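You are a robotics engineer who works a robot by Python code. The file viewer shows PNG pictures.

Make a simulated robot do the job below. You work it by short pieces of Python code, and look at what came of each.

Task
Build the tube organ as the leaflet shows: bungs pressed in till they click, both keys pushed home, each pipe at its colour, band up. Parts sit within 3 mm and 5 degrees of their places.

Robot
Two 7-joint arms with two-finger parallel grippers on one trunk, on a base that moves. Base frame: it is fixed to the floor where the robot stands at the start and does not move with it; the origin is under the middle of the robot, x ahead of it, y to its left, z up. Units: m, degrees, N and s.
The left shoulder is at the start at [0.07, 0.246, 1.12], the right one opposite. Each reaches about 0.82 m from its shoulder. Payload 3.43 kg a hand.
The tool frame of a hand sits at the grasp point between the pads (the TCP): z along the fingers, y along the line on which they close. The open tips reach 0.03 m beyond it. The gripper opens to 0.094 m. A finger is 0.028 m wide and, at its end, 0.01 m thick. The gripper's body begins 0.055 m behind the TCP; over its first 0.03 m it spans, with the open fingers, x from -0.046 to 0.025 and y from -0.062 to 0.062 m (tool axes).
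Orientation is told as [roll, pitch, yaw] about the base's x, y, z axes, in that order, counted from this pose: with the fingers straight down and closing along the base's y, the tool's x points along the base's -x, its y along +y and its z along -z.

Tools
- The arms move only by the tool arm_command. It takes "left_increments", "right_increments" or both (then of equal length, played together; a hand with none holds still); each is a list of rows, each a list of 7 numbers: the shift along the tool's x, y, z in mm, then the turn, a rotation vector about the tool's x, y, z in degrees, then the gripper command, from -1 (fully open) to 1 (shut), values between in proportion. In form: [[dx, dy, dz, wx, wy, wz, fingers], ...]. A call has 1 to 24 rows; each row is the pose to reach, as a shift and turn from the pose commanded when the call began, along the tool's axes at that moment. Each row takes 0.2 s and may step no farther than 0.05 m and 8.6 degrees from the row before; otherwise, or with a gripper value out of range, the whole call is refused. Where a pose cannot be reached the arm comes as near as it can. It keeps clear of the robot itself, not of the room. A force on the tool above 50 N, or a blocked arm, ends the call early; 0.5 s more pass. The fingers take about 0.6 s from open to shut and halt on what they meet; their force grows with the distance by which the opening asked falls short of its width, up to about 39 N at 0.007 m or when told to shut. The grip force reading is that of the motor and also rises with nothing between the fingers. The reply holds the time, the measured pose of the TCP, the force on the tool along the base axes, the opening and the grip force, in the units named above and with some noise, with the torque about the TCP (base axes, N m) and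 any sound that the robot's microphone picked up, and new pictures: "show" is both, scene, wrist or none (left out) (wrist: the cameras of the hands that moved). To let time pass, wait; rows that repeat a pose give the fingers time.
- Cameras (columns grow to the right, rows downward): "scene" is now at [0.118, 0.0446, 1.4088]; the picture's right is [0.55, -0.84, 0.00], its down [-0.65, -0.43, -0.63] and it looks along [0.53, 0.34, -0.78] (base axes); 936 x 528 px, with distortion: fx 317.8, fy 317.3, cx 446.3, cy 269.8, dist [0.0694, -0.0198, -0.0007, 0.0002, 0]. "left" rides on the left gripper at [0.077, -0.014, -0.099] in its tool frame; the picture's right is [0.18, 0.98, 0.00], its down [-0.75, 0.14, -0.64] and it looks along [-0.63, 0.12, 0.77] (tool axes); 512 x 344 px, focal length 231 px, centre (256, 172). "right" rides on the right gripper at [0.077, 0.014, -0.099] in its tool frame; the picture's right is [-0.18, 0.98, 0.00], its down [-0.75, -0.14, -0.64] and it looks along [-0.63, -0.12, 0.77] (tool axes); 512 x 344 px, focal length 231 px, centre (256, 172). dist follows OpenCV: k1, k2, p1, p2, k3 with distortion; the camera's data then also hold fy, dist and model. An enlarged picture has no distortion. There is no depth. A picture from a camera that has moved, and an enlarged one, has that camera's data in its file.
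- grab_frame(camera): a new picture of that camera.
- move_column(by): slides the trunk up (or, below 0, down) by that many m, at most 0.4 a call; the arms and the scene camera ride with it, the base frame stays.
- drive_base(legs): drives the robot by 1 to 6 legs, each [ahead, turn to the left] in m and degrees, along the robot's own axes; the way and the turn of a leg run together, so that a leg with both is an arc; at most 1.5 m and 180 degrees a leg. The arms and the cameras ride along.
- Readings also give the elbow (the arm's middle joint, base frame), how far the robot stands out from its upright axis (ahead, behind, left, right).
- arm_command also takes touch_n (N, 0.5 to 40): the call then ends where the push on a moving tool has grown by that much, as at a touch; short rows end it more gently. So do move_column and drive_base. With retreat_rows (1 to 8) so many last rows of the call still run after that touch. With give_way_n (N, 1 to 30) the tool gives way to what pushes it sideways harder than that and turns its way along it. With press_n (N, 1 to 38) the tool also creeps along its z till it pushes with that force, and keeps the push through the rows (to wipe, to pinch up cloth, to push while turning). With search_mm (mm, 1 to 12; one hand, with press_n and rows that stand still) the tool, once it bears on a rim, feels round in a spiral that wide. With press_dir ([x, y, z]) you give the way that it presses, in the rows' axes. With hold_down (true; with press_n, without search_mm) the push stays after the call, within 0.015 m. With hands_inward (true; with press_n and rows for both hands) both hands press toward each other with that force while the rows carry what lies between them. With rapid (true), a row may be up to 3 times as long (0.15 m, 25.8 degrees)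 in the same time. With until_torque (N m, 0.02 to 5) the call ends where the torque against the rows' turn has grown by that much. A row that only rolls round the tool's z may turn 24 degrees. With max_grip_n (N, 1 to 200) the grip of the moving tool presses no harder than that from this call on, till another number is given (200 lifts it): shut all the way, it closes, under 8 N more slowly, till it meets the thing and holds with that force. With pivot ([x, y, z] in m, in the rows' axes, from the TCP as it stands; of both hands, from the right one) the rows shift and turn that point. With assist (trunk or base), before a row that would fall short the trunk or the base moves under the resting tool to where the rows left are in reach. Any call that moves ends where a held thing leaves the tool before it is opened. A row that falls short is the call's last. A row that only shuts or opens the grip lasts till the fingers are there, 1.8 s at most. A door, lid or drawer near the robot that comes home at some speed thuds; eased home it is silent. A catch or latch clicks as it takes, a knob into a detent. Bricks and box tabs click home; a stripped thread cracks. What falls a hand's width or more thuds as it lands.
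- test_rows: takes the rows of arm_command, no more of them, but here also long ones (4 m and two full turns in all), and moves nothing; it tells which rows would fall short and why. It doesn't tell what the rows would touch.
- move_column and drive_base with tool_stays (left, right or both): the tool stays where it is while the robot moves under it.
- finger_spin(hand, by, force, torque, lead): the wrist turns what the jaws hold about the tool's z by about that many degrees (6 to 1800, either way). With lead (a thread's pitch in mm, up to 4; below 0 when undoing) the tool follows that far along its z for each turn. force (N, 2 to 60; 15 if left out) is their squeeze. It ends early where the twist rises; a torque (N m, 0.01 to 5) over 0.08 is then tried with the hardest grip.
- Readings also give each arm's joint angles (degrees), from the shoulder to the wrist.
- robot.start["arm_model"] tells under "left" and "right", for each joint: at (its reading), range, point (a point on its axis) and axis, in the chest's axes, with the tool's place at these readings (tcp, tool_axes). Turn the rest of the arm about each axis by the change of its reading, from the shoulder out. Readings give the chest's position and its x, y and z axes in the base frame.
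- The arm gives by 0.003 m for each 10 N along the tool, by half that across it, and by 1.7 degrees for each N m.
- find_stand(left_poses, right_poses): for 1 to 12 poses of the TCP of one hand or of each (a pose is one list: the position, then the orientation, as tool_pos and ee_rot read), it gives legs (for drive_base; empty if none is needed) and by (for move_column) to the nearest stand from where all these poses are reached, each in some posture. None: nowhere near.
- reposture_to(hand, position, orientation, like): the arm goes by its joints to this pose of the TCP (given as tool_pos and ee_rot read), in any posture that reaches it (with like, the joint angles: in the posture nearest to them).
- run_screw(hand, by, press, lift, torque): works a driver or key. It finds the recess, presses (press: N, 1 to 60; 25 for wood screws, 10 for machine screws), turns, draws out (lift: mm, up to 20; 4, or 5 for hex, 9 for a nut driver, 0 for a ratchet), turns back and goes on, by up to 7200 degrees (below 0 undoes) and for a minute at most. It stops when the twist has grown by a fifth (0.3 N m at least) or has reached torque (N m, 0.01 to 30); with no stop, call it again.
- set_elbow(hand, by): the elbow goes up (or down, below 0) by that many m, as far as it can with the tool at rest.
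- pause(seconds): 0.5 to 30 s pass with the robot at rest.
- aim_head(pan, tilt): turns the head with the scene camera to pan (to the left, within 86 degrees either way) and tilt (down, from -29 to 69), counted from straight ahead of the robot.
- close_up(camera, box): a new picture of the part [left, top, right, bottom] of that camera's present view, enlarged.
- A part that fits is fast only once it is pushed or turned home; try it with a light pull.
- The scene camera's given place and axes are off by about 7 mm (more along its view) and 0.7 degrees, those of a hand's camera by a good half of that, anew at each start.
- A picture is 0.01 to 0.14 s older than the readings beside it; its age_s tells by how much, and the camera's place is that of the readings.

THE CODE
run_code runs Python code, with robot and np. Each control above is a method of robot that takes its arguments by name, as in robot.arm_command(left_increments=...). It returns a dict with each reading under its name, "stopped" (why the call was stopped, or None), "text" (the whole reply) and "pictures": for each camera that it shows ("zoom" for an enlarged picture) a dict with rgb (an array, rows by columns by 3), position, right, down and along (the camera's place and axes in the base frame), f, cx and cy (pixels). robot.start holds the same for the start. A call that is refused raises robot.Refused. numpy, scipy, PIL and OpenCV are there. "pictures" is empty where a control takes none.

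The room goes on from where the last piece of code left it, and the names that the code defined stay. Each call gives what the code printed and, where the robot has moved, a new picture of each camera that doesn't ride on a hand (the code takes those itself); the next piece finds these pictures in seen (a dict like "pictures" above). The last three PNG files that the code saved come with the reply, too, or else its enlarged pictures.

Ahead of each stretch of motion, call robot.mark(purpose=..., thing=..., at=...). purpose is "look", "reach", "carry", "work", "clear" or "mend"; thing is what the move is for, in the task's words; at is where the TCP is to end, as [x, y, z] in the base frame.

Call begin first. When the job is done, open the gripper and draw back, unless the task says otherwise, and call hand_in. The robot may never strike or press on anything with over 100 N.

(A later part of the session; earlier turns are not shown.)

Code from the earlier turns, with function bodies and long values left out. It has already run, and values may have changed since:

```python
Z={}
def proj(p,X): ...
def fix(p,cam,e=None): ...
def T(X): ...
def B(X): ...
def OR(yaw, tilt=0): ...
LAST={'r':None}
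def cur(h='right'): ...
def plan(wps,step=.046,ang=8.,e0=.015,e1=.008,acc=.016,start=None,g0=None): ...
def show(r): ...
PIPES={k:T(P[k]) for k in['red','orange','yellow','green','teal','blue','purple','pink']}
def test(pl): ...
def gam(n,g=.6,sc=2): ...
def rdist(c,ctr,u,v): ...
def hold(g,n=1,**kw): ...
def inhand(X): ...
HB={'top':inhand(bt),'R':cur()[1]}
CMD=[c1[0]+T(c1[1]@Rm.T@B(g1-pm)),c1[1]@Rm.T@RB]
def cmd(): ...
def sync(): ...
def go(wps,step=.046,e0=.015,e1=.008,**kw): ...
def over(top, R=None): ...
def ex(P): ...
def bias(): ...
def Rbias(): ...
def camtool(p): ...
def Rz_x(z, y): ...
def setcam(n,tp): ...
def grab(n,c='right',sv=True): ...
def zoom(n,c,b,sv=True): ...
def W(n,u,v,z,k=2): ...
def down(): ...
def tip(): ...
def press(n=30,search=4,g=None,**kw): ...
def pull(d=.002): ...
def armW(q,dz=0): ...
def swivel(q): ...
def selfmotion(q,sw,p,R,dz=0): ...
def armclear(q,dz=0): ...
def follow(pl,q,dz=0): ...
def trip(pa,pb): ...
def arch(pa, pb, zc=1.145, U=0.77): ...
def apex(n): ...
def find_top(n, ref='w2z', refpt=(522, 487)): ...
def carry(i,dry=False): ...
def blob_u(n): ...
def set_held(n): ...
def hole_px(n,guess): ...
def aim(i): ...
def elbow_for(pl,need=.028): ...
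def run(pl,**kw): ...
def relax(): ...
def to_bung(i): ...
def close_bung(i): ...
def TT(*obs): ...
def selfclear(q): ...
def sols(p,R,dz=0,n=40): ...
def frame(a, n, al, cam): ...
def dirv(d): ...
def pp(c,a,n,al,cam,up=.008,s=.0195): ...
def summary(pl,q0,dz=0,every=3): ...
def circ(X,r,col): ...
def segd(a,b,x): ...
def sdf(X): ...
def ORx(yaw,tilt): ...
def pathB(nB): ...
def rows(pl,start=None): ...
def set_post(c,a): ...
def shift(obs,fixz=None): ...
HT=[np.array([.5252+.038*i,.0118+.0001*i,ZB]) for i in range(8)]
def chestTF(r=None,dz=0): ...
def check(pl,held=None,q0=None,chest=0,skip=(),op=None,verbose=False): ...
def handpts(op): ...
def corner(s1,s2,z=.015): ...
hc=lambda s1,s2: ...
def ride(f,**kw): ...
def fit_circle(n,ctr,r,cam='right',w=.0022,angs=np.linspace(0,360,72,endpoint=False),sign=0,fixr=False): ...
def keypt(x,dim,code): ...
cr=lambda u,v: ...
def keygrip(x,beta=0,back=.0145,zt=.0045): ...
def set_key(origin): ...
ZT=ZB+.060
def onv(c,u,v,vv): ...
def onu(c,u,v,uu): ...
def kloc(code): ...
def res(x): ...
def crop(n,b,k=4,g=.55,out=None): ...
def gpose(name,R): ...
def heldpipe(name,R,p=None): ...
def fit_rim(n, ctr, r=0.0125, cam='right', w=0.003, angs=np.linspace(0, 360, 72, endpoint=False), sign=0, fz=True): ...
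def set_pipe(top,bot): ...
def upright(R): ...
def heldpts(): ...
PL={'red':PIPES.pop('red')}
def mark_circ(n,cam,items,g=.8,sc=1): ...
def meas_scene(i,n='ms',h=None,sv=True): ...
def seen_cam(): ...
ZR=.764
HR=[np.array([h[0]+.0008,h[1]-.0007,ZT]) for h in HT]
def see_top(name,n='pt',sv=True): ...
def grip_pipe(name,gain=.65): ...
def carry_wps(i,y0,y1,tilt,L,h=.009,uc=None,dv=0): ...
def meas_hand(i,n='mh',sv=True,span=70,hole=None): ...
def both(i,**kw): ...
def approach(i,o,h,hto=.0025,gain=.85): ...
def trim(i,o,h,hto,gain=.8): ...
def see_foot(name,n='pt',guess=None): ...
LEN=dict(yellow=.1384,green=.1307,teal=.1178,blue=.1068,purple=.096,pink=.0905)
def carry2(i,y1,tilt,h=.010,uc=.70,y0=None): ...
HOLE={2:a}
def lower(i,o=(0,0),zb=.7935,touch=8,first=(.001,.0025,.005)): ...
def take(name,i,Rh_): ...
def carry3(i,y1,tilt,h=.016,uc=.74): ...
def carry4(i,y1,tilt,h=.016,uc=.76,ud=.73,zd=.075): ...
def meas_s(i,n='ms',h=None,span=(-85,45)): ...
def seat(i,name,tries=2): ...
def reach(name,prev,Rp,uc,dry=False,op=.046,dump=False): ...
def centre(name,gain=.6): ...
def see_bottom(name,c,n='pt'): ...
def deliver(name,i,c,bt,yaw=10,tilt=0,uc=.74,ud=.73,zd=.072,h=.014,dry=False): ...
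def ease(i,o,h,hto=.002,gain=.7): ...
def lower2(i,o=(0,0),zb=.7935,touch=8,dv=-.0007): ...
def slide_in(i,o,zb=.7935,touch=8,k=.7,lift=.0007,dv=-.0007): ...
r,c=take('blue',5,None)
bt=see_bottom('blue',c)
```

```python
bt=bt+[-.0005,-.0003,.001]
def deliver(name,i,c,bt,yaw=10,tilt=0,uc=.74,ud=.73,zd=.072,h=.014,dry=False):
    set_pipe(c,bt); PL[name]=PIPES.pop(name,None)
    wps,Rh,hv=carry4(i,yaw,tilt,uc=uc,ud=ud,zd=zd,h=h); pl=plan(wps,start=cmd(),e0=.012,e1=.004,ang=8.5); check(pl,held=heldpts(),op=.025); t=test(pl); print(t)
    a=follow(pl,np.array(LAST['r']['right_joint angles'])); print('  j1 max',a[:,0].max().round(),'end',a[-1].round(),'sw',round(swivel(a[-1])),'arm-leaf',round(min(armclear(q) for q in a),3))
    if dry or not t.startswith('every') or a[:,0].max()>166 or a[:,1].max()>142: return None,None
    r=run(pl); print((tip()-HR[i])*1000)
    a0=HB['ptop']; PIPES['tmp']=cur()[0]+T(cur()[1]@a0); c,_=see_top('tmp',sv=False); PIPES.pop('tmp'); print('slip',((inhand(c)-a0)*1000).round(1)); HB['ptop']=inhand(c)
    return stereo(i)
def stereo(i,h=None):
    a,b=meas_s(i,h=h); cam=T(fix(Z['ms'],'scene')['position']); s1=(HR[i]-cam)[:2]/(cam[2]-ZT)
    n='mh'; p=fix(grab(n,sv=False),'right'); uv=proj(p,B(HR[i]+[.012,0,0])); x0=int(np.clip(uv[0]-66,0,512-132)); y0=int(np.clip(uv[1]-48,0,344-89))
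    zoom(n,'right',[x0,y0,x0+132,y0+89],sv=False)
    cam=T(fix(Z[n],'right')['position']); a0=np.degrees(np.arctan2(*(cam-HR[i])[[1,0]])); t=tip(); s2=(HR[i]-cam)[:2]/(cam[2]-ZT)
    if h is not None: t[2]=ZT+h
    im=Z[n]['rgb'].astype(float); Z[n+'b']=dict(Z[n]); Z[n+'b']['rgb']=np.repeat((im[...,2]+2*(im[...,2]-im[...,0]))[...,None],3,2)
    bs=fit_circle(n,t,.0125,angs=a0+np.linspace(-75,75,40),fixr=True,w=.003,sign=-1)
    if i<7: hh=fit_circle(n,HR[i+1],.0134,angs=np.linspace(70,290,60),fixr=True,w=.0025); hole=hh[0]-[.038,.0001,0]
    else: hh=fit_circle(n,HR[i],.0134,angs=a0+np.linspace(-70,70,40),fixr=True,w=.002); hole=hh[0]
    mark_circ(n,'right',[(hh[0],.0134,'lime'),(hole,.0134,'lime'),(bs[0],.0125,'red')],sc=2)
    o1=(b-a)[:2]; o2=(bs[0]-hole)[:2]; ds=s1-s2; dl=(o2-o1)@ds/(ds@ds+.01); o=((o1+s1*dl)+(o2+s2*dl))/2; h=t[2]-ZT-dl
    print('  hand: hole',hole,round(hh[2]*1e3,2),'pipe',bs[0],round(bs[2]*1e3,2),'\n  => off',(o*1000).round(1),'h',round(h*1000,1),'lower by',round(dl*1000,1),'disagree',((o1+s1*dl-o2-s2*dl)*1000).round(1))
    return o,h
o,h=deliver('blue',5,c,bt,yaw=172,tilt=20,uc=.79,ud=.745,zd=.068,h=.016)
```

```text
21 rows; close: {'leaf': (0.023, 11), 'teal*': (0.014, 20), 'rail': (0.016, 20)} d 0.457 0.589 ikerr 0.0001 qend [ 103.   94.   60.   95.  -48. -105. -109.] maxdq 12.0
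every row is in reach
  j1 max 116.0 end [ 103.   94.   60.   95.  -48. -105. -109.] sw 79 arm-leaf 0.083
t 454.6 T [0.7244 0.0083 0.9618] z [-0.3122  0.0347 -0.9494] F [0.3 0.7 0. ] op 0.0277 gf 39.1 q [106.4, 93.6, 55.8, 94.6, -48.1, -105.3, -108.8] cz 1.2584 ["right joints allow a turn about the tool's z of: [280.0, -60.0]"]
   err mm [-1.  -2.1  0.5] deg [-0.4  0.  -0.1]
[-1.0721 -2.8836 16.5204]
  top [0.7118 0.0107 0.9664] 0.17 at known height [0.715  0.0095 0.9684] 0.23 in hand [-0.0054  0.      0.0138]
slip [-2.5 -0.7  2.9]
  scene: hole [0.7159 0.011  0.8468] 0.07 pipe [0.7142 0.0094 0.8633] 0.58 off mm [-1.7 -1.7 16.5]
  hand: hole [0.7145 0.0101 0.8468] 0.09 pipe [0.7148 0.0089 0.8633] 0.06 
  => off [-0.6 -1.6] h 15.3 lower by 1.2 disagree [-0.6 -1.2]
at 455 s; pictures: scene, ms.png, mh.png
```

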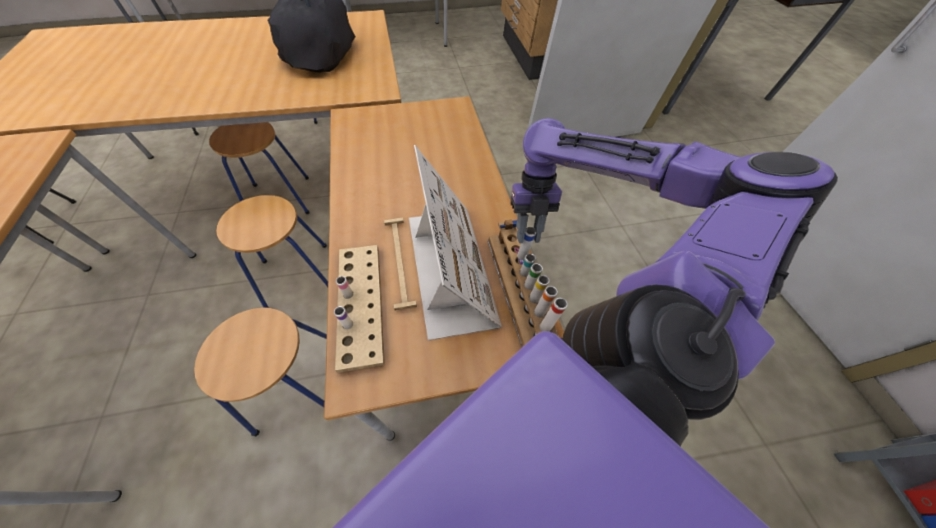

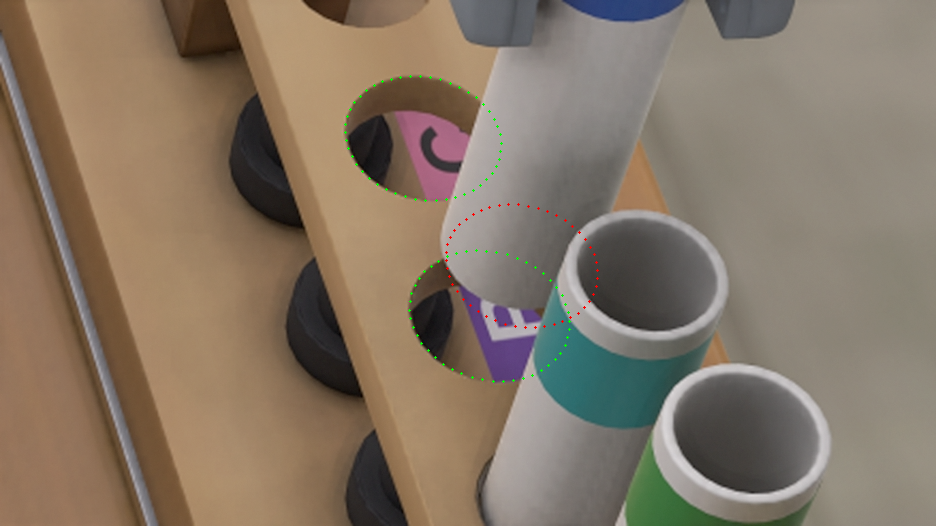

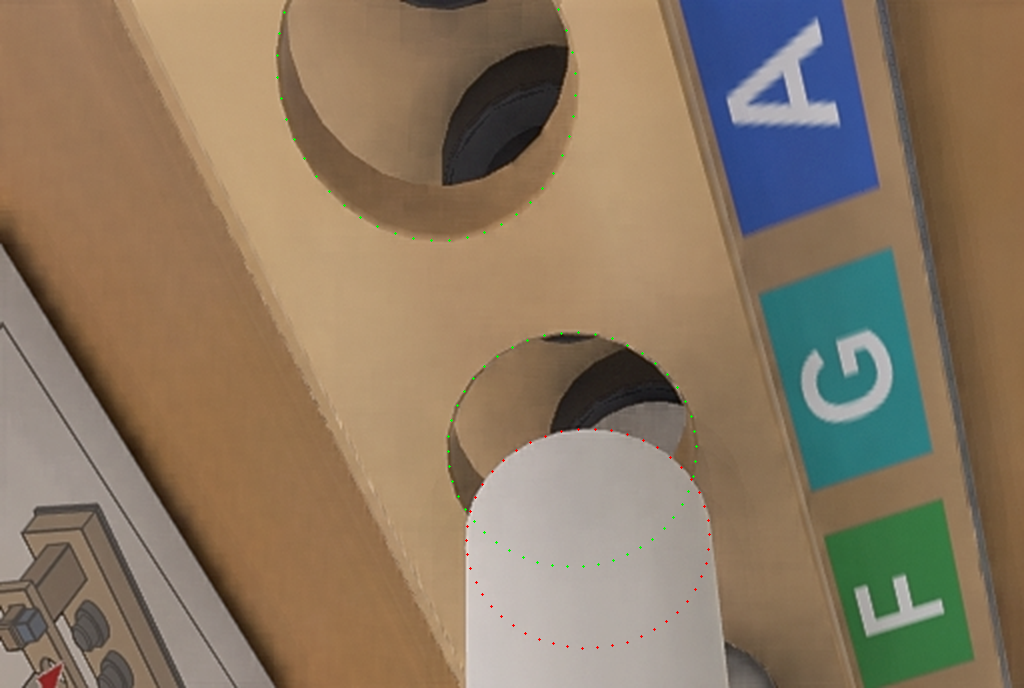

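```python
def meas_s(i,n='ms',h=None,span=(-85,35)):
    c0=seen_cam(); uv=proj(c0,B(HR[i]+[.008,0,.004])); zoom(n,'scene',[int(uv[0]-22),int(uv[1]-13),int(uv[0]+22),int(uv[1]+13)],sv=False)
    cam=T(fix(Z[n],'scene')['position']); a0=np.degrees(np.arctan2(*(cam-HR[i])[[1,0]])); t=tip()
    if h is not None: t[2]=ZT+h
    im=Z[n]['rgb'].astype(float); Z[n+'b']=dict(Z[n]); Z[n+'b']['rgb']=np.repeat((im.min(2)-1.2*(im.max(2)-im.min(2)))[...,None],3,2)
    bs=fit_circle(n+'b',t,.0125,cam='scene',angs=a0+np.linspace(*span,40),fixr=True,w=.003,sign=-1)
    if i<7:
        hh=fit_circle(n,HR[i+1],.0134,cam='scene',angs=np.linspace(0,200,50),fixr=True,w=.0018); hole=hh[0]-[.038,.0001,0]
    else: hh=(HOLE[7],0,0); hole=HOLE[7]
    mark_circ(n,'scene',[(hh[0],.0134,'lime'),(hole,.0134,'lime'),(bs[0],.0125,'red')])
    print('  scene: hole',hole,round(hh[2]*1e3,2),'pipe',bs[0],round(bs[2]*1e3,2),'off mm',((bs[0]-hole)*1000).round(1))
    return hole,bs[0]
o,h=stereo(5)
def ease(i,o,h,hto=.002,gain=.7):
    HB['top']=inhand(HR[i]+[o[0],o[1],h]); t0,Rc=cmd(); d=np.r_[-np.array(o)*gain,hto-h]
    run([(t0+d*[f2,f2,f],Rc,1.) for f,f2 in((.35,.5),(.68,.9),(.88,1),(1,1))]); return stereo(i)
if abs(h-.0165)<.003 and np.linalg.norm(o)<.004: o,h=ease(5,o,h,hto=.003,gain=.8)
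```

```text
scene: hole [0.7159 0.0111 0.8468] 0.08 pipe [0.7178 0.0092 0.8633] 0.04 off mm [ 1.9 -1.9 16.5]
  hand: hole [0.7145 0.0101 0.8468] 0.09 pipe [0.7148 0.0089 0.8633] 0.05 
  => off [ 1.1 -1.4] h 17.8 lower by -1.2 disagree [0.  0.1]
t 455.8 T [0.7244 0.0113 0.9473] z [-0.3139  0.0349 -0.9488] F [-0.4 -0.3  0.4] op 0.0277 gf 39.6 q [105.4, 92.3, 54.1, 93.7, -49.1, -101.6, -110.8] cz 1.2584 ["right joints allow a turn about the tool's z of: [280.0, -60.0]"]
   err mm [-0.1 -0.3  0.8] deg [-0.4  0.1 -0.1]
  scene: hole [0.7159 0.011  0.8468] 0.05 pipe [0.7172 0.0114 0.8501] 0.02 off mm [1.3 0.4 3.3]
  hand: hole [0.7148 0.011  0.8468] 0.1 pipe [0.7154 0.0117 0.8501] 0.07 
  => off [1.  0.6] h 3.8 lower by -0.5 disagree [0.  0.1]
at 456 s; pictures: scene, ms.png, mh.png
```

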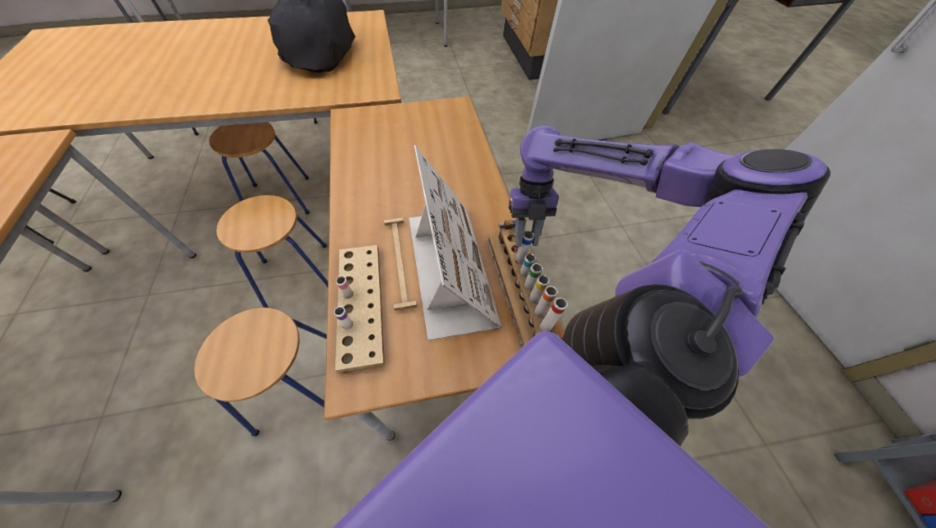

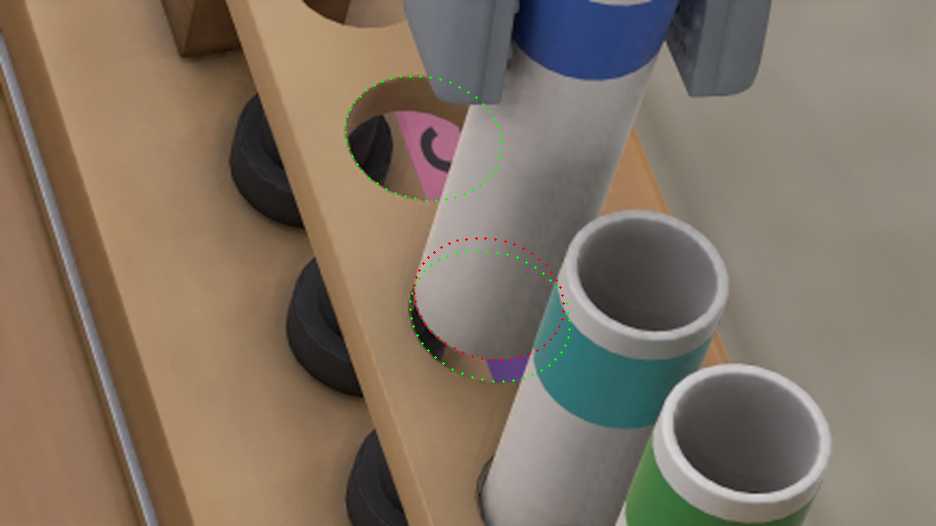

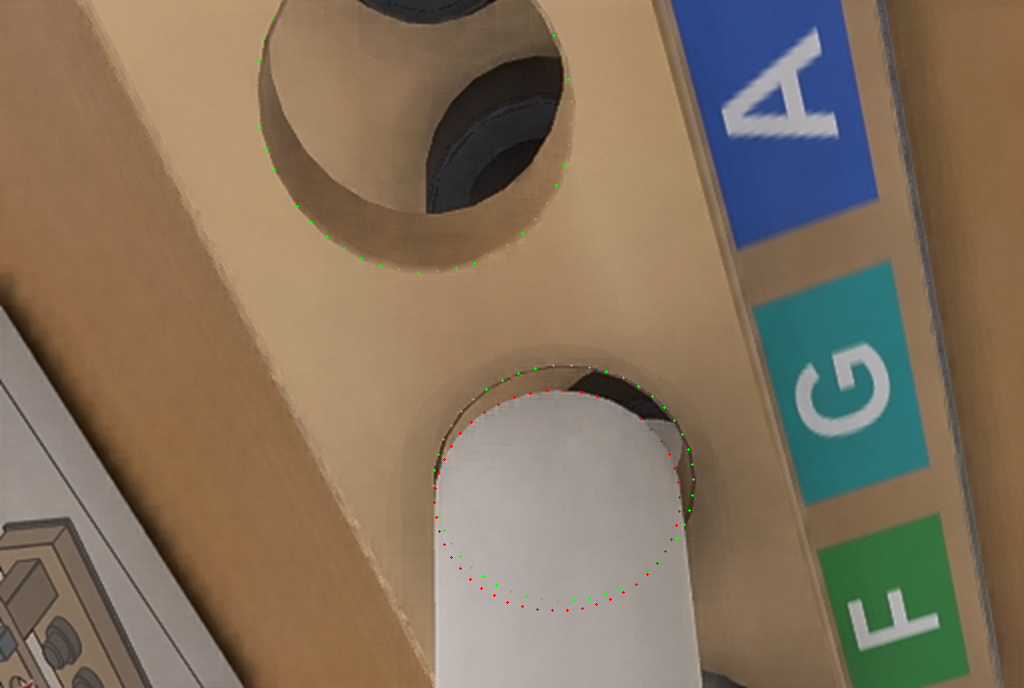

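```python
trim(5,o,h,.0012,gain=.7); o,h=stereo(5); HB['top']=inhand(HR[5]+[o[0],o[1],h])
if np.linalg.norm(o)<.00075:
    r=lower2(5,o*.4,touch=7,dv=-.0004)
    if abs(tip()[2]-ZT)<.004: o,h=stereo(5)
    else: zoom('ms2','scene',[500,240,550,290]); gam('ms2',g=.6,sc=1)
```

```text
t 456.5 T [0.7224 0.0127 0.945 ] z [-0.3139  0.0349 -0.9488] F [-0.4 -0.   0. ] op 0.0277 gf 39.5 q [105.2, 92.2, 53.8, 93.8, -49.5, -100.8, -111.0] cz 1.2584 ["right joints allow a turn about the tool's z of: [280.0, -60.0]"]
   err mm [-1.4  1.5  1.1] deg [-0.4  0.1 -0.1]
  tip [-1.   2.   1.5]
  scene: hole [0.7158 0.0111 0.8468] 0.09 pipe [0.7147 0.0124 0.8483] 0.05 off mm [-1.1  1.4  1.5]
  hand: hole [0.7137 0.0123 0.8468] 0.08 pipe [0.7137 0.013  0.8483] 0.06 
  => off [-0.5  0.9] h 0.6 lower by 0.9 disagree [0.1 0.2]
at 456 s; pictures: scene, ms.png, mh.png
```

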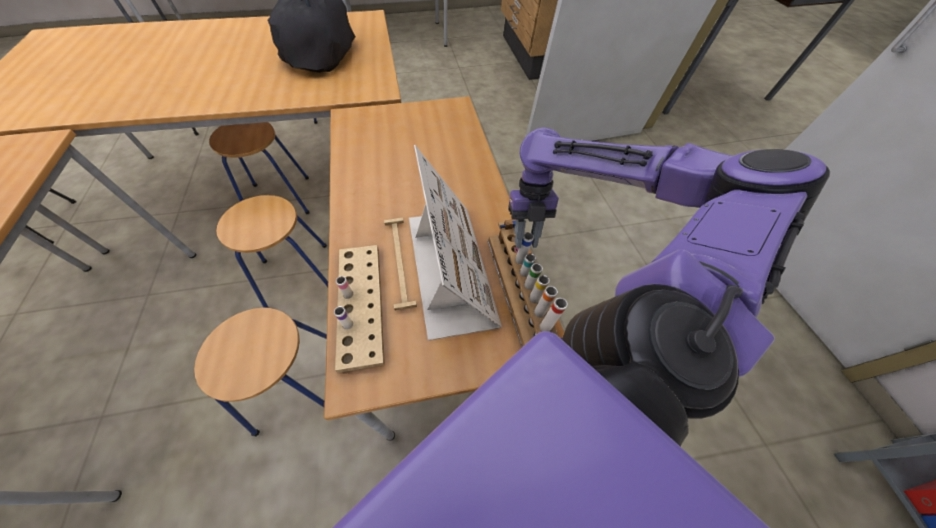

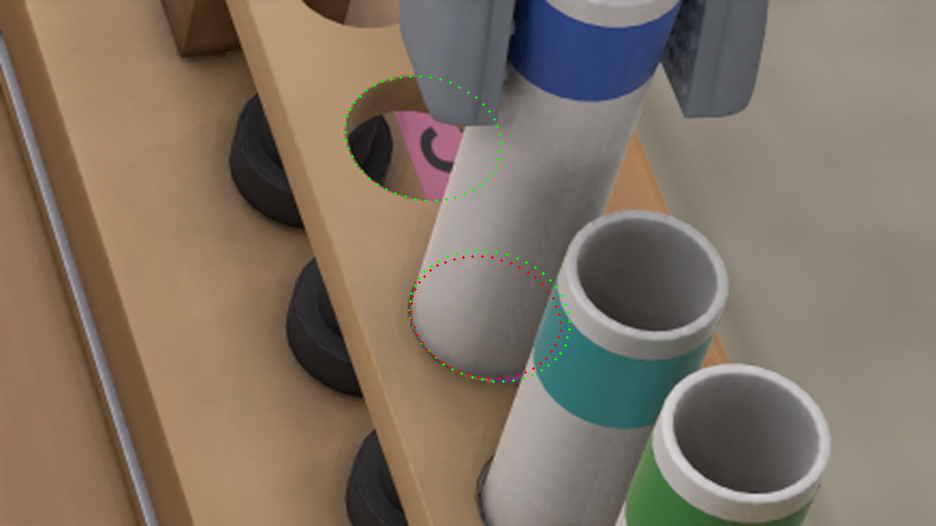

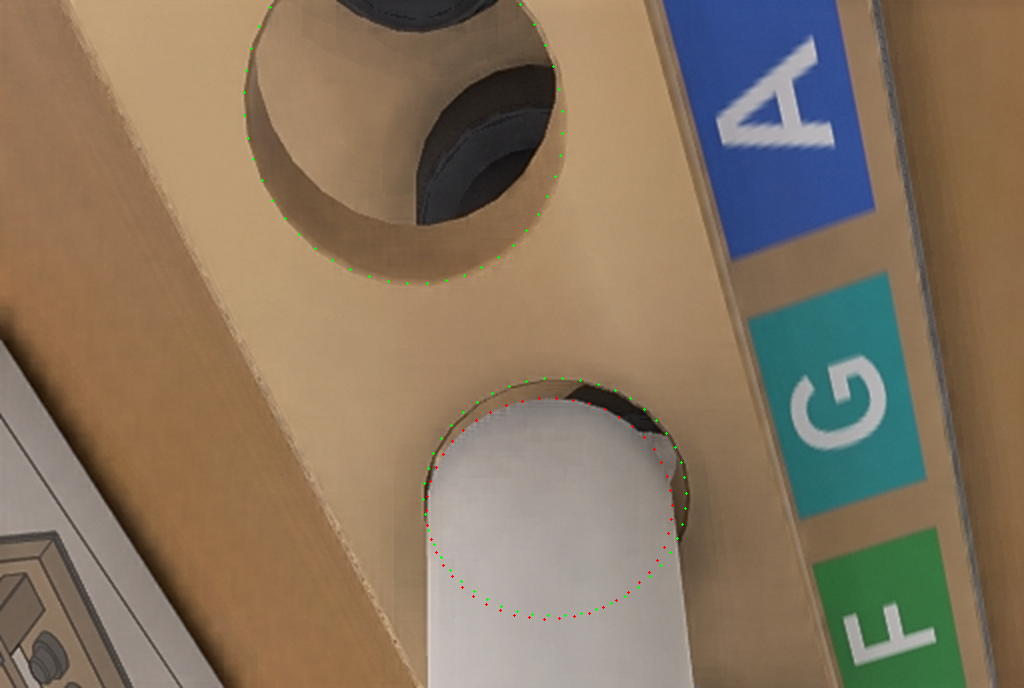

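```python
def slide_in(i,o,zb=.7935,touch=8,k=.7,lift=.0007,dv=-.0007,h=0):
    t0,Rc=cmd(); HB['top']=inhand(HR[i]+[o[0],o[1],h]); dz=ZT+h-zb; d=np.r_[-np.array(o)*k,0]
    pl=[(t0+d*.5+[0,0,lift],Rc,1.),(t0+d+[0,0,lift*.5],Rc,1.),(t0+d+[0,0,-.001-h*.5],Rc,1.),(t0+d+[0,0,-.0025-h],Rc,1.)]+[(t0+d+[0,dv*np.clip((z-.008)/.02,0,1),-z],Rc,1.) for z in list(np.arange(.006+h,dz-.002,.005))+[dz]]
    r=run(pl,touch_n=touch); print('  tip',tip(),((tip()-HR[i])*1000).round(1),r['right_wrist_torque']); return r
r=slide_in(5,o,touch=7,k=.8,lift=0,dv=-.0004,h=h)
if abs(tip()[2]-ZT)<.004: o,h=stereo(5)
else: zoom('ms2','scene',[500,240,550,290]); gam('ms2',g=.6,sc=1); zoom('b1','right',[150,20,350,220],sv=False); gam('b1',g=.7)
```

```text
t 460.1 T [0.7228 0.0102 0.8951] z [-0.3155  0.0351 -0.9483] F [-0.2  0.1  0.6] op 0.0277 gf 39.0 q [100.7, 86.7, 48.2, 88.8, -51.0, -88.0, -119.1] cz 1.2583 ["right joints allow a turn about the tool's z of: [290.0, -50.0]", "stopped in row 15 (right hand): the force on the tool changed by as much as was asked; the commanded pose now lies on the row's line, as far along as the tool got"]
   err mm [-1.5  0.2  5.1] deg [-0.4  0.2 -0.1]
  tip [0.7157 0.0101 0.7975] [ -0.3  -1.5 -49.3] [0.03, 0.0, 0.03]
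at 460 s; pictures: scene, ms2.png, b1.png
```

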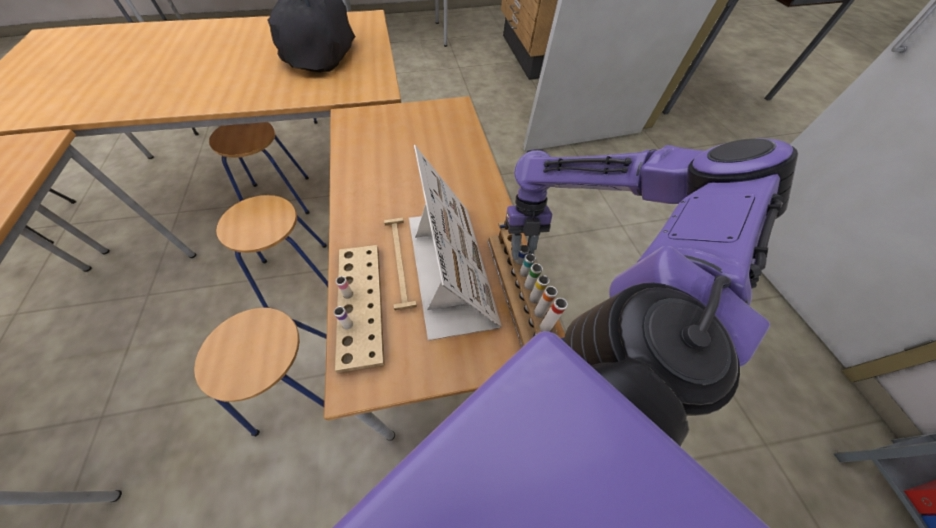

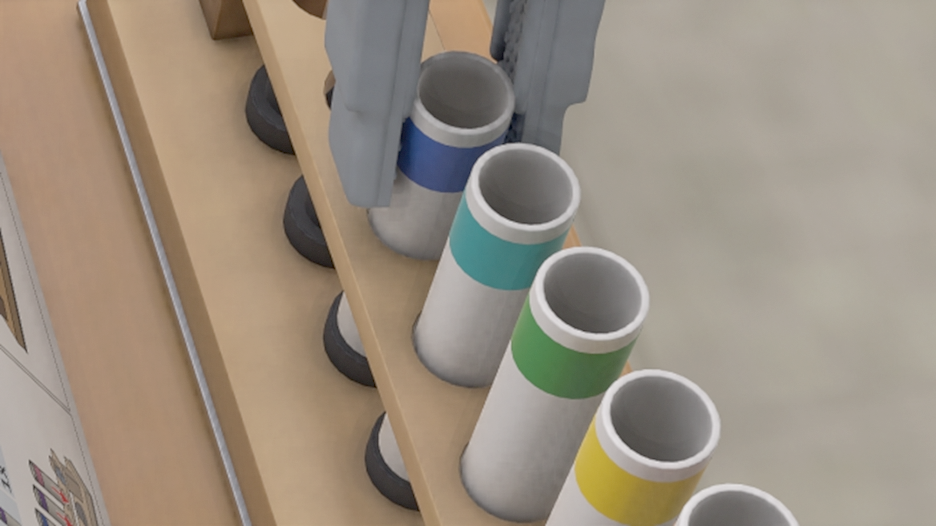

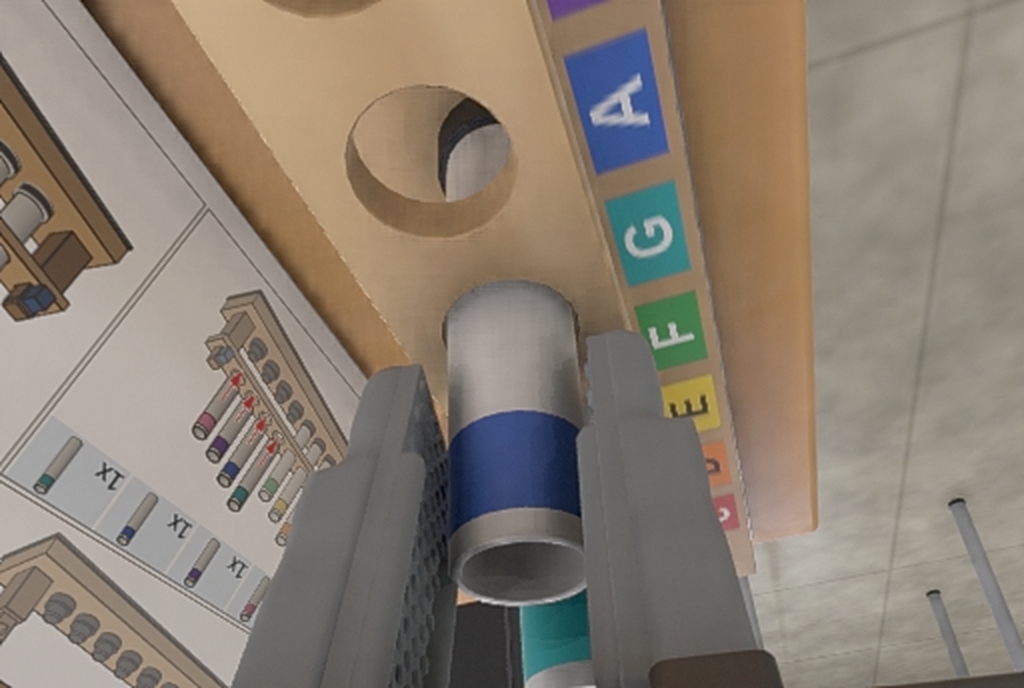

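```python
PIPES['blue*']=np.array([HT[5][0],HT[5][1],.902]); PIPES['purple']=np.array([.6456,.4757,.8595]); PIPES['pink']=np.array([.7335,.4735,.854])
DEP={'purple':.012,'pink':.009}
def gpose(name,R): return PIPES[name]-[0,0,DEP.get(name,.018)]-.012*T(R[:,2])
CMD[0][2]-=.001
r=reach('purple','blue',OR(176,0),.71,dump=True)
```

```text
20 rows; close: {'purple': (0.011, 19), 'teal*': (0.018, 0), 'blue*': (0.009, 0), 'rail': (0.017, 1)} d 0.408 0.522 ikerr 0.0 qend [ 83.  19.  64.  78. -71. -72. -65.] maxdq 9.0
0 [0.7228 0.0102 0.8961] [ 101.   87.   48.   89.  -51.  -89. -118.] sw 68 leaf 0.17 self 0.214 e 0.0
3 [0.7226 0.0138 0.9489] [ 107.   92.   53.   94.  -49. -102. -110.] sw 78 leaf 0.193 self 0.216 e 0.0
6 [0.7188 0.1044 1.0453] [ 113.   89.   62.  106.  -41. -115.  -87.] sw 87 leaf 0.185 self 0.215 e 0.0
9 [0.7021 0.222  1.0988] [ 116.   73.   65.  110.  -38. -111.  -72.] sw 84 leaf 0.197 self 0.202 e 0.0
12 [0.6745 0.3443 1.0633] [109.  52.  67. 107. -48. -95. -65.] sw 76 leaf 0.177 self 0.169 e 0.0
15 [0.6522 0.4455 0.979 ] [ 98.  31.  66.  94. -59. -83. -61.] sw 72 leaf 0.139 self 0.128 e 0.0
18 [0.6456 0.4757 0.8728] [ 85.  20.  64.  80. -70. -73. -65.] sw 72 leaf 0.079 self 0.106 e 0.0
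19 [0.6456 0.4757 0.8595] [ 83.  19.  64.  78. -71. -72. -65.] sw 72 leaf 0.071 self 0.104 e 0.0
every row is in reach arm-leaflet 0.071
t 460.8 T [0.7214 0.0106 0.8958] z [-0.3141  0.0332 -0.9488] F [1.  0.5 1.1] op 0.0454 gf 0.1 q [101.0, 87.2, 48.4, 89.5, -51.4, -88.4, -118.5] cz 1.2584 ["right joints allow a turn about the tool's z of: [290.0, -50.0]"]
   err mm [-1.4  0.3 -0.3] deg [-0.1 -0.1  0. ]
t 465.0 T [0.6439 0.4762 0.8595] z [ 0.  0. -1.] F [-0.3  0.1  0.1] op 0.0454 gf 0.1 q [82.9, 19.7, 64.1, 78.5, -71.4, -71.7, -65.4] cz 1.2614 ["right joints allow a turn about the tool's z of: [290.0, -110.0]"]
   err mm [-1.7  0.5  0. ] deg [0.  0.  0.2]
  top [0.6443 0.4751 0.8592] 0.07 at known height [0.6445 0.4751 0.8595] 0.09 in hand [0.0007 0.0011 0.018 ]
  grip point in hand [ 0.4  1.1 18.3]
at 465 s; pictures: scene, pt.png
```

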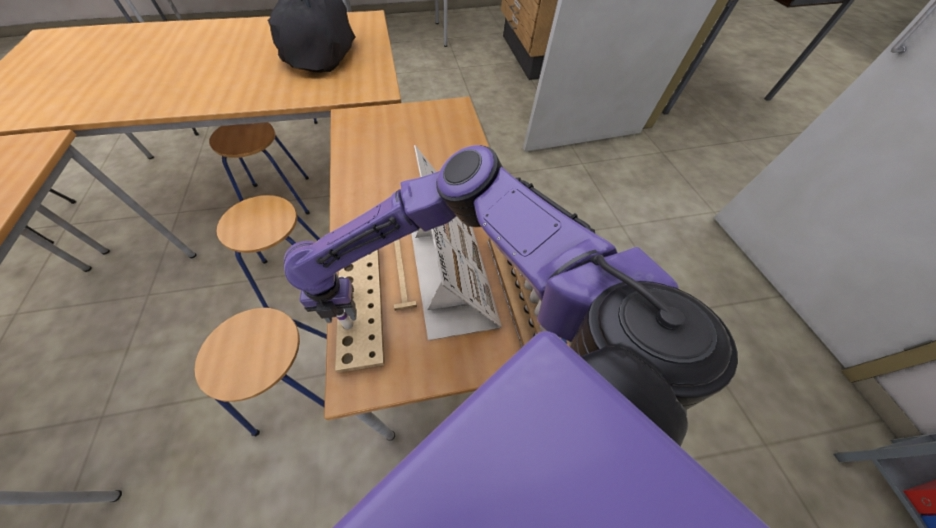

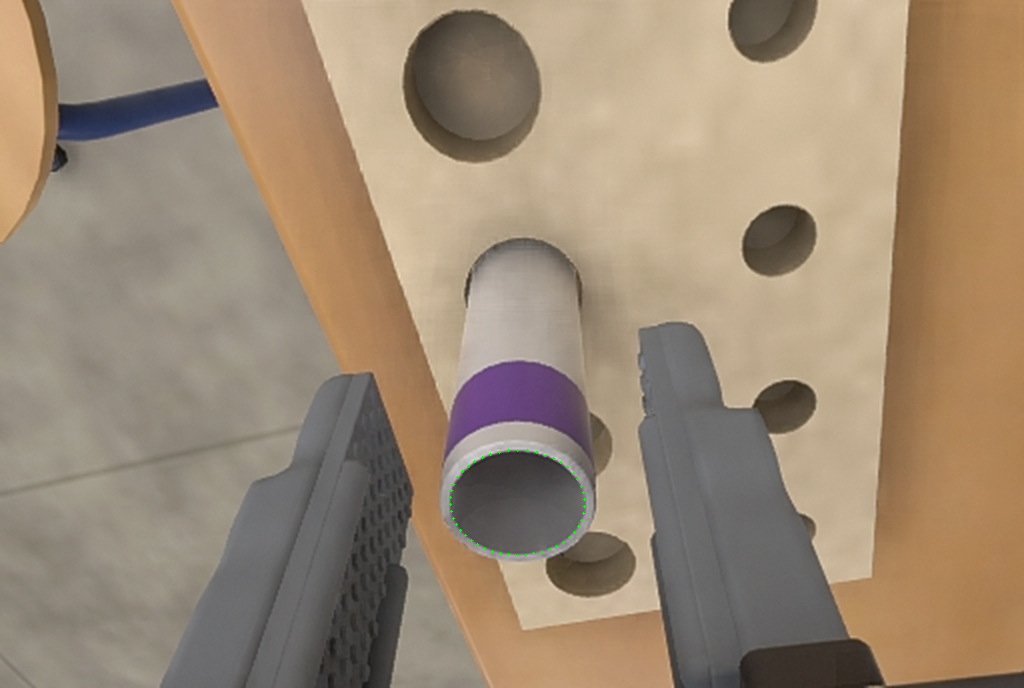

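```python
z0=cur()[0][2]; r,c=take('purple',6,None); LEN['purple']=.0955; bt=see_bottom('purple',c); print(cur()[0][2]-z0+ZR)
if not r['stopped'] and .022<r['right_opening']<.0262 and abs(inhand(c)[2]-.0003)<.003:
    o,h=deliver('purple',6,c,bt,yaw=176,tilt=0,uc=.71,ud=.74,zd=.066,h=.014)
```

```text
t 465.6 T [0.6441 0.4763 0.8594] z [ 0.0001  0.0017 -1.    ] F [-0.3  0.5 -0.6] op 0.024 gf 39.1 q [82.9, 19.7, 64.1, 78.4, -71.4, -71.6, -65.4] cz 1.2614 ["right joints allow a turn about the tool's z of: [290.0, -110.0]"]
  top [0.6479 0.4762 0.8644] 0.47 at known height [0.6438 0.4776 0.8592] 0.62 in hand [-0.0004 -0.0012  0.0182]
t 467.2 T [0.6439 0.4751 0.8847] z [ 0.0001  0.0017 -1.    ] F [0.6 0.2 0. ] op 0.024 gf 39.0 q [86.4, 21.1, 64.0, 81.7, -69.1, -73.5, -64.1] cz 1.2614 ["right joints allow a turn about the tool's z of: [290.0, -110.0]"]
   err mm [-1.7 -0.6  1.2] deg [ 0.1 -0.   0.2]
  top [0.6482 0.4748 0.89  ] 0.49 at known height [0.6479 0.4748 0.8897] 0.58 in hand [0.004 0.    0.013]
  slip mm [ 0.6  0.2 -0.3] None
  bottom (array([0.6442, 0.4746, 0.7945]), 0.0125, 5.8349284322874347e-05)
0.7892
at 467 s; pictures: scene, pt.png
```

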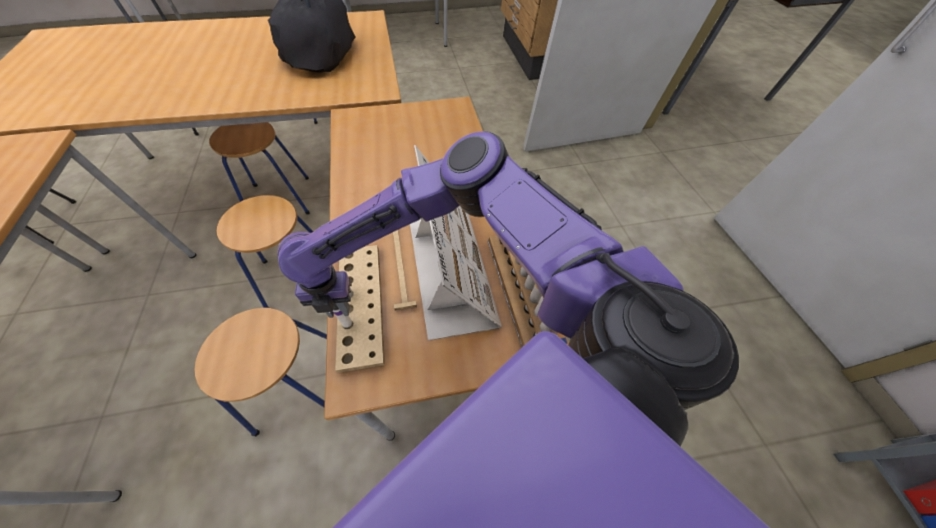

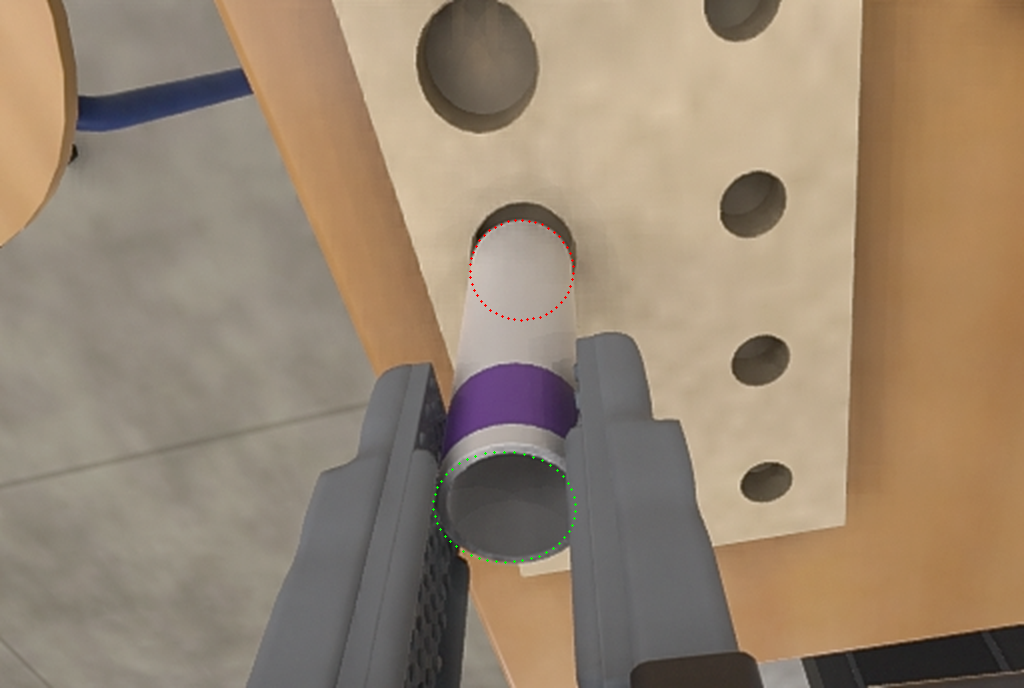

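```python
c=cur()[0]+T(cur()[1]@[.0005,.0005,.0003]); bt=see_bottom('purple',c); print(c,bt)
def deliver(name,i,c,bt,yaw=10,tilt=0,uc=.74,ud=.73,zd=.072,h=.014,dry=False):
    set_pipe(c,bt); PL[name]=PIPES.pop(name,None)
    wps,Rh,hv=carry4(i,yaw,tilt,uc=uc,ud=ud,zd=zd,h=h); pl=plan(wps,start=cmd(),e0=.012,e1=.004,ang=8.5); check(pl,held=heldpts(),op=.025); t=test(pl); print(t)
    a=follow(pl,np.array(LAST['r']['right_joint angles'])); print('  j1 max',a[:,0].max().round(),'end',a[-1].round(),'sw',round(swivel(a[-1])),'arm-leaf',round(min(armclear(q) for q in a),3))
    if dry or not t.startswith('every') or a[:,0].max()>166 or a[:,1].max()>142: return None,None
    r=run(pl); print((tip()-HR[i])*1000)
    zoom('pt','right',[150,20,350,220],sv=False); gam('pt',g=.8)
    return stereo(i)
o,h=deliver('purple',6,c,bt,yaw=176,tilt=0,uc=.71,ud=.74,zd=.064,h=.014)
```

```text
bottom (array([0.6424, 0.4752, 0.7889]), 0.0125, 7.445730911074307e-05)
[0.6444 0.4745 0.8844] [0.6424 0.4752 0.7889]
18 rows; close: {'leaf': (0.026, 9), 'blue*': (0.014, 17), 'rail': (0.014, 17)} d 0.396 0.506 ikerr 0.0 qend [ 114.  100.   51.  103.  -73.  -89. -114.] maxdq 7.0
every row is in reach
  j1 max 125.0 end [ 114.  100.   51.  103.  -73.  -89. -114.] sw 85 arm-leaf 0.098
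t 471.2 T [0.7517 0.0128 0.9596] z [ 0.0189 -0.0048 -0.9998] F [-0.1 -0.4 -0.9] op 0.024 gf 39.2 q [116.1, 101.1, 49.7, 104.3, -72.4, -91.2, -112.8] cz 1.2607 ["right joints allow a turn about the tool's z of: [280.0, -60.0]"]
   err mm [-1.8  0.6  3. ] deg [0.  0.1 0.2]
[-1.9379  0.5778 16.968 ]
  scene: hole [0.7535 0.0108 0.8468] 0.05 pipe [0.7528 0.0104 0.8638] 0.89 off mm [-0.7 -0.4 17. ]
  hand: hole [0.7514 0.0114 0.8468] 0.09 pipe [0.752  0.0122 0.8638] 0.02 
  => off [0.1 0.1] h 16.4 lower by 0.5 disagree [-0.7 -1.5]
at 471 s; pictures: scene, pt.png, ms.png, mh.png
```

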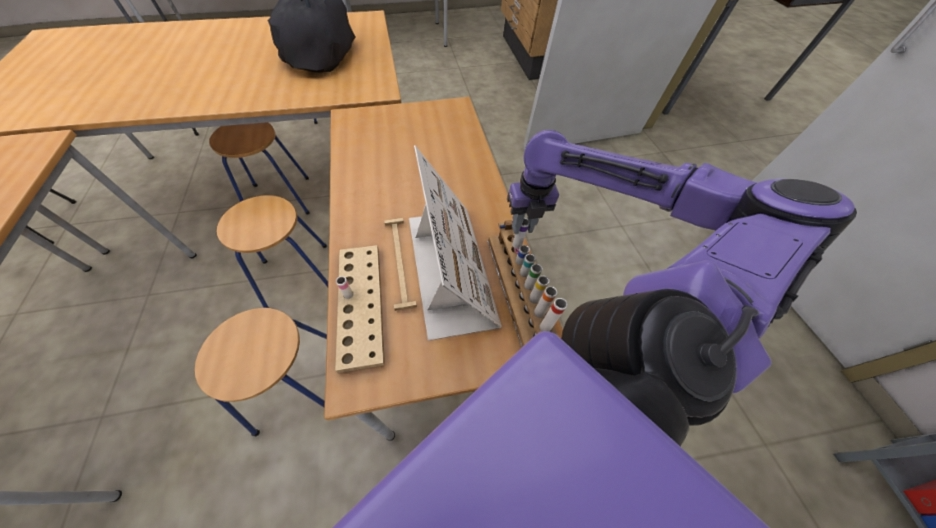

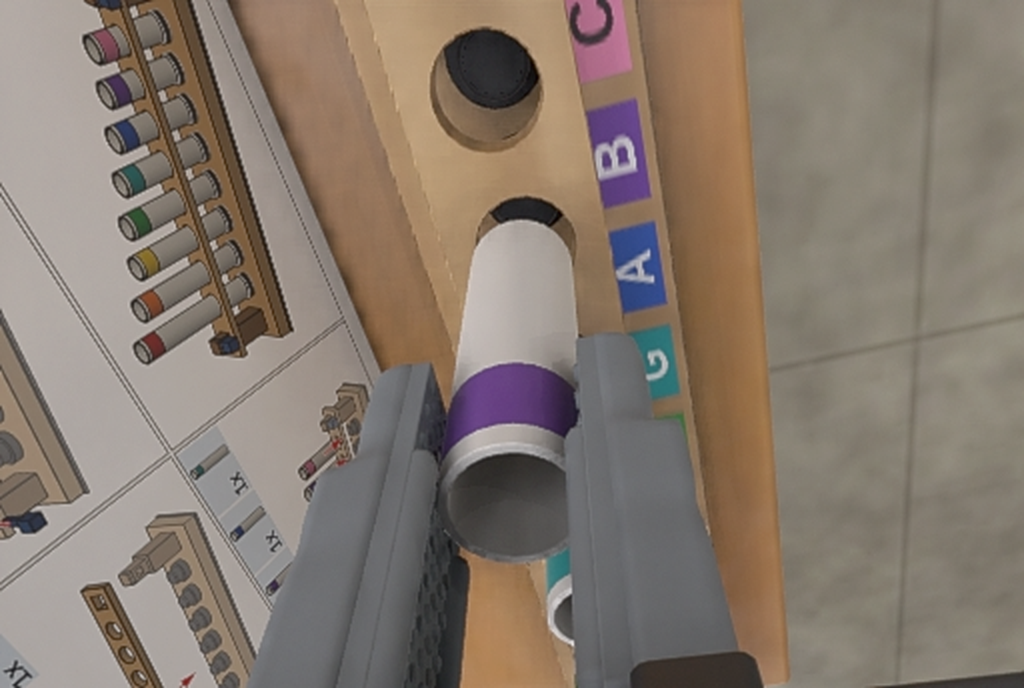

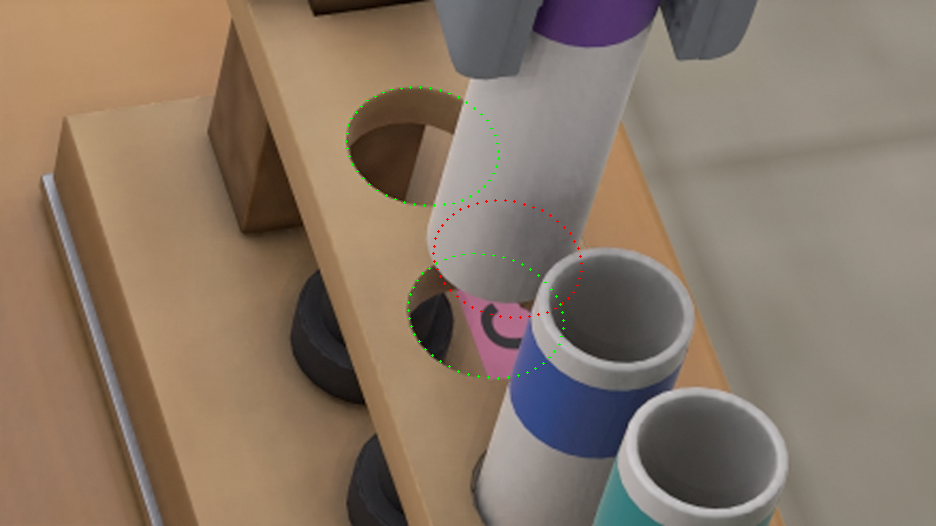

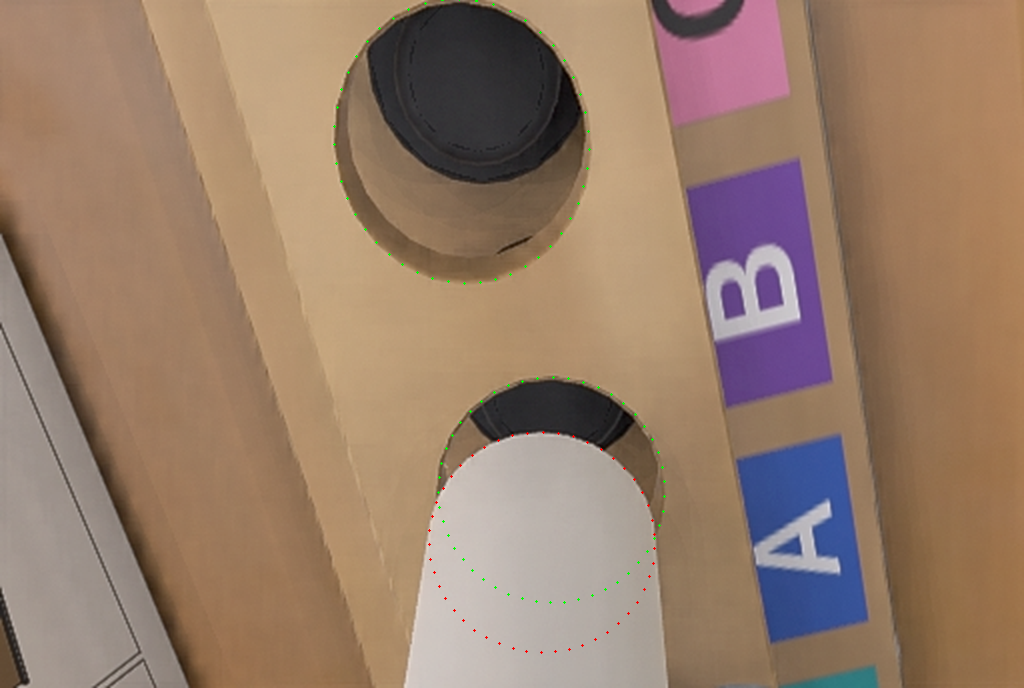

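```python
def meas_s(i,n='ms',h=None,span=(-85,35)):
    c0=seen_cam(); uv=proj(c0,B(HR[i]+[.008,0,.004])); zoom(n,'scene',[int(uv[0]-22),int(uv[1]-13),int(uv[0]+22),int(uv[1]+13)],sv=False)
    cam=T(fix(Z[n],'scene')['position']); a0=np.degrees(np.arctan2(*(cam-HR[i])[[1,0]])); t=tip()
    if h is not None: t[2]=ZT+h
    im=Z[n]['rgb'].astype(float); Z[n+'b']=dict(Z[n]); Z[n+'b']['rgb']=np.repeat((im.min(2)-1.2*(im.max(2)-im.min(2)))[...,None],3,2)
    bs=min((fit_circle(n+'b',t+[du,dv,0],.0125,cam='scene',angs=a0+np.linspace(*span,40),fixr=True,w=.003,sign=-1) for du,dv in((0,0),(.003,0),(.002,-.002),(-.002,0))),key=lambda f:f[2])
    if i<7:
        hh=fit_circle(n,HR[i+1],.0134,cam='scene',angs=np.linspace(0,200,50),fixr=True,w=.0018); hole=hh[0]-[.038,.0001,0]; HOLE[i+1]=hh[0]
    else: hh=(HOLE[7],0,0); hole=HOLE[7]
    mark_circ(n,'scene',[(hh[0],.0134,'lime'),(hole,.0134,'lime'),(bs[0],.0125,'red')])
    print('  scene: hole',hole,round(hh[2]*1e3,2),'pipe',bs[0],round(bs[2]*1e3,2),'off mm',((bs[0]-hole)*1000).round(1))
    return hole,bs[0]
o,h=stereo(6)
if abs(h-.017)<.003 and np.linalg.norm(o)<.004: o,h=ease(6,o,h,hto=.002,gain=.8)
```

```text
scene: hole [0.7535 0.0108 0.8468] 0.06 pipe [0.756  0.0107 0.8638] 0.01 off mm [ 2.5 -0.1 17. ]
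  hand: hole [0.7514 0.0114 0.8468] 0.08 pipe [0.752  0.0122 0.8638] 0.02 
  => off [1.2 0.6] h 18.8 lower by -1.8 disagree [ 0. -0.]
t 472.3 T [0.7527 0.0114 0.9398] z [ 0.0188 -0.0065 -0.9998] F [0.3 0.2 0.1] op 0.024 gf 39.1 q [115.3, 99.6, 47.0, 102.8, -74.1, -86.4, -114.4] cz 1.2607 ["right joints allow a turn about the tool's z of: [280.0, -60.0]"]
   err mm [ 0.1 -0.3 -0.1] deg [-0.1  0.1  0.1]
  scene: hole [0.7535 0.0109 0.8468] 0.06 pipe [0.7561 0.0108 0.8458] 0.04 off mm [ 2.6 -0.1 -1. ]
  hand: hole [0.752  0.0099 0.8468] 0.07 pipe [0.7534 0.0105 0.8458] 0.04 
  => off [1.8 0.4] h 0.1 lower by -1.2 disagree [-0.  -0.1]
at 472 s; pictures: scene, ms.png, mh.png
```

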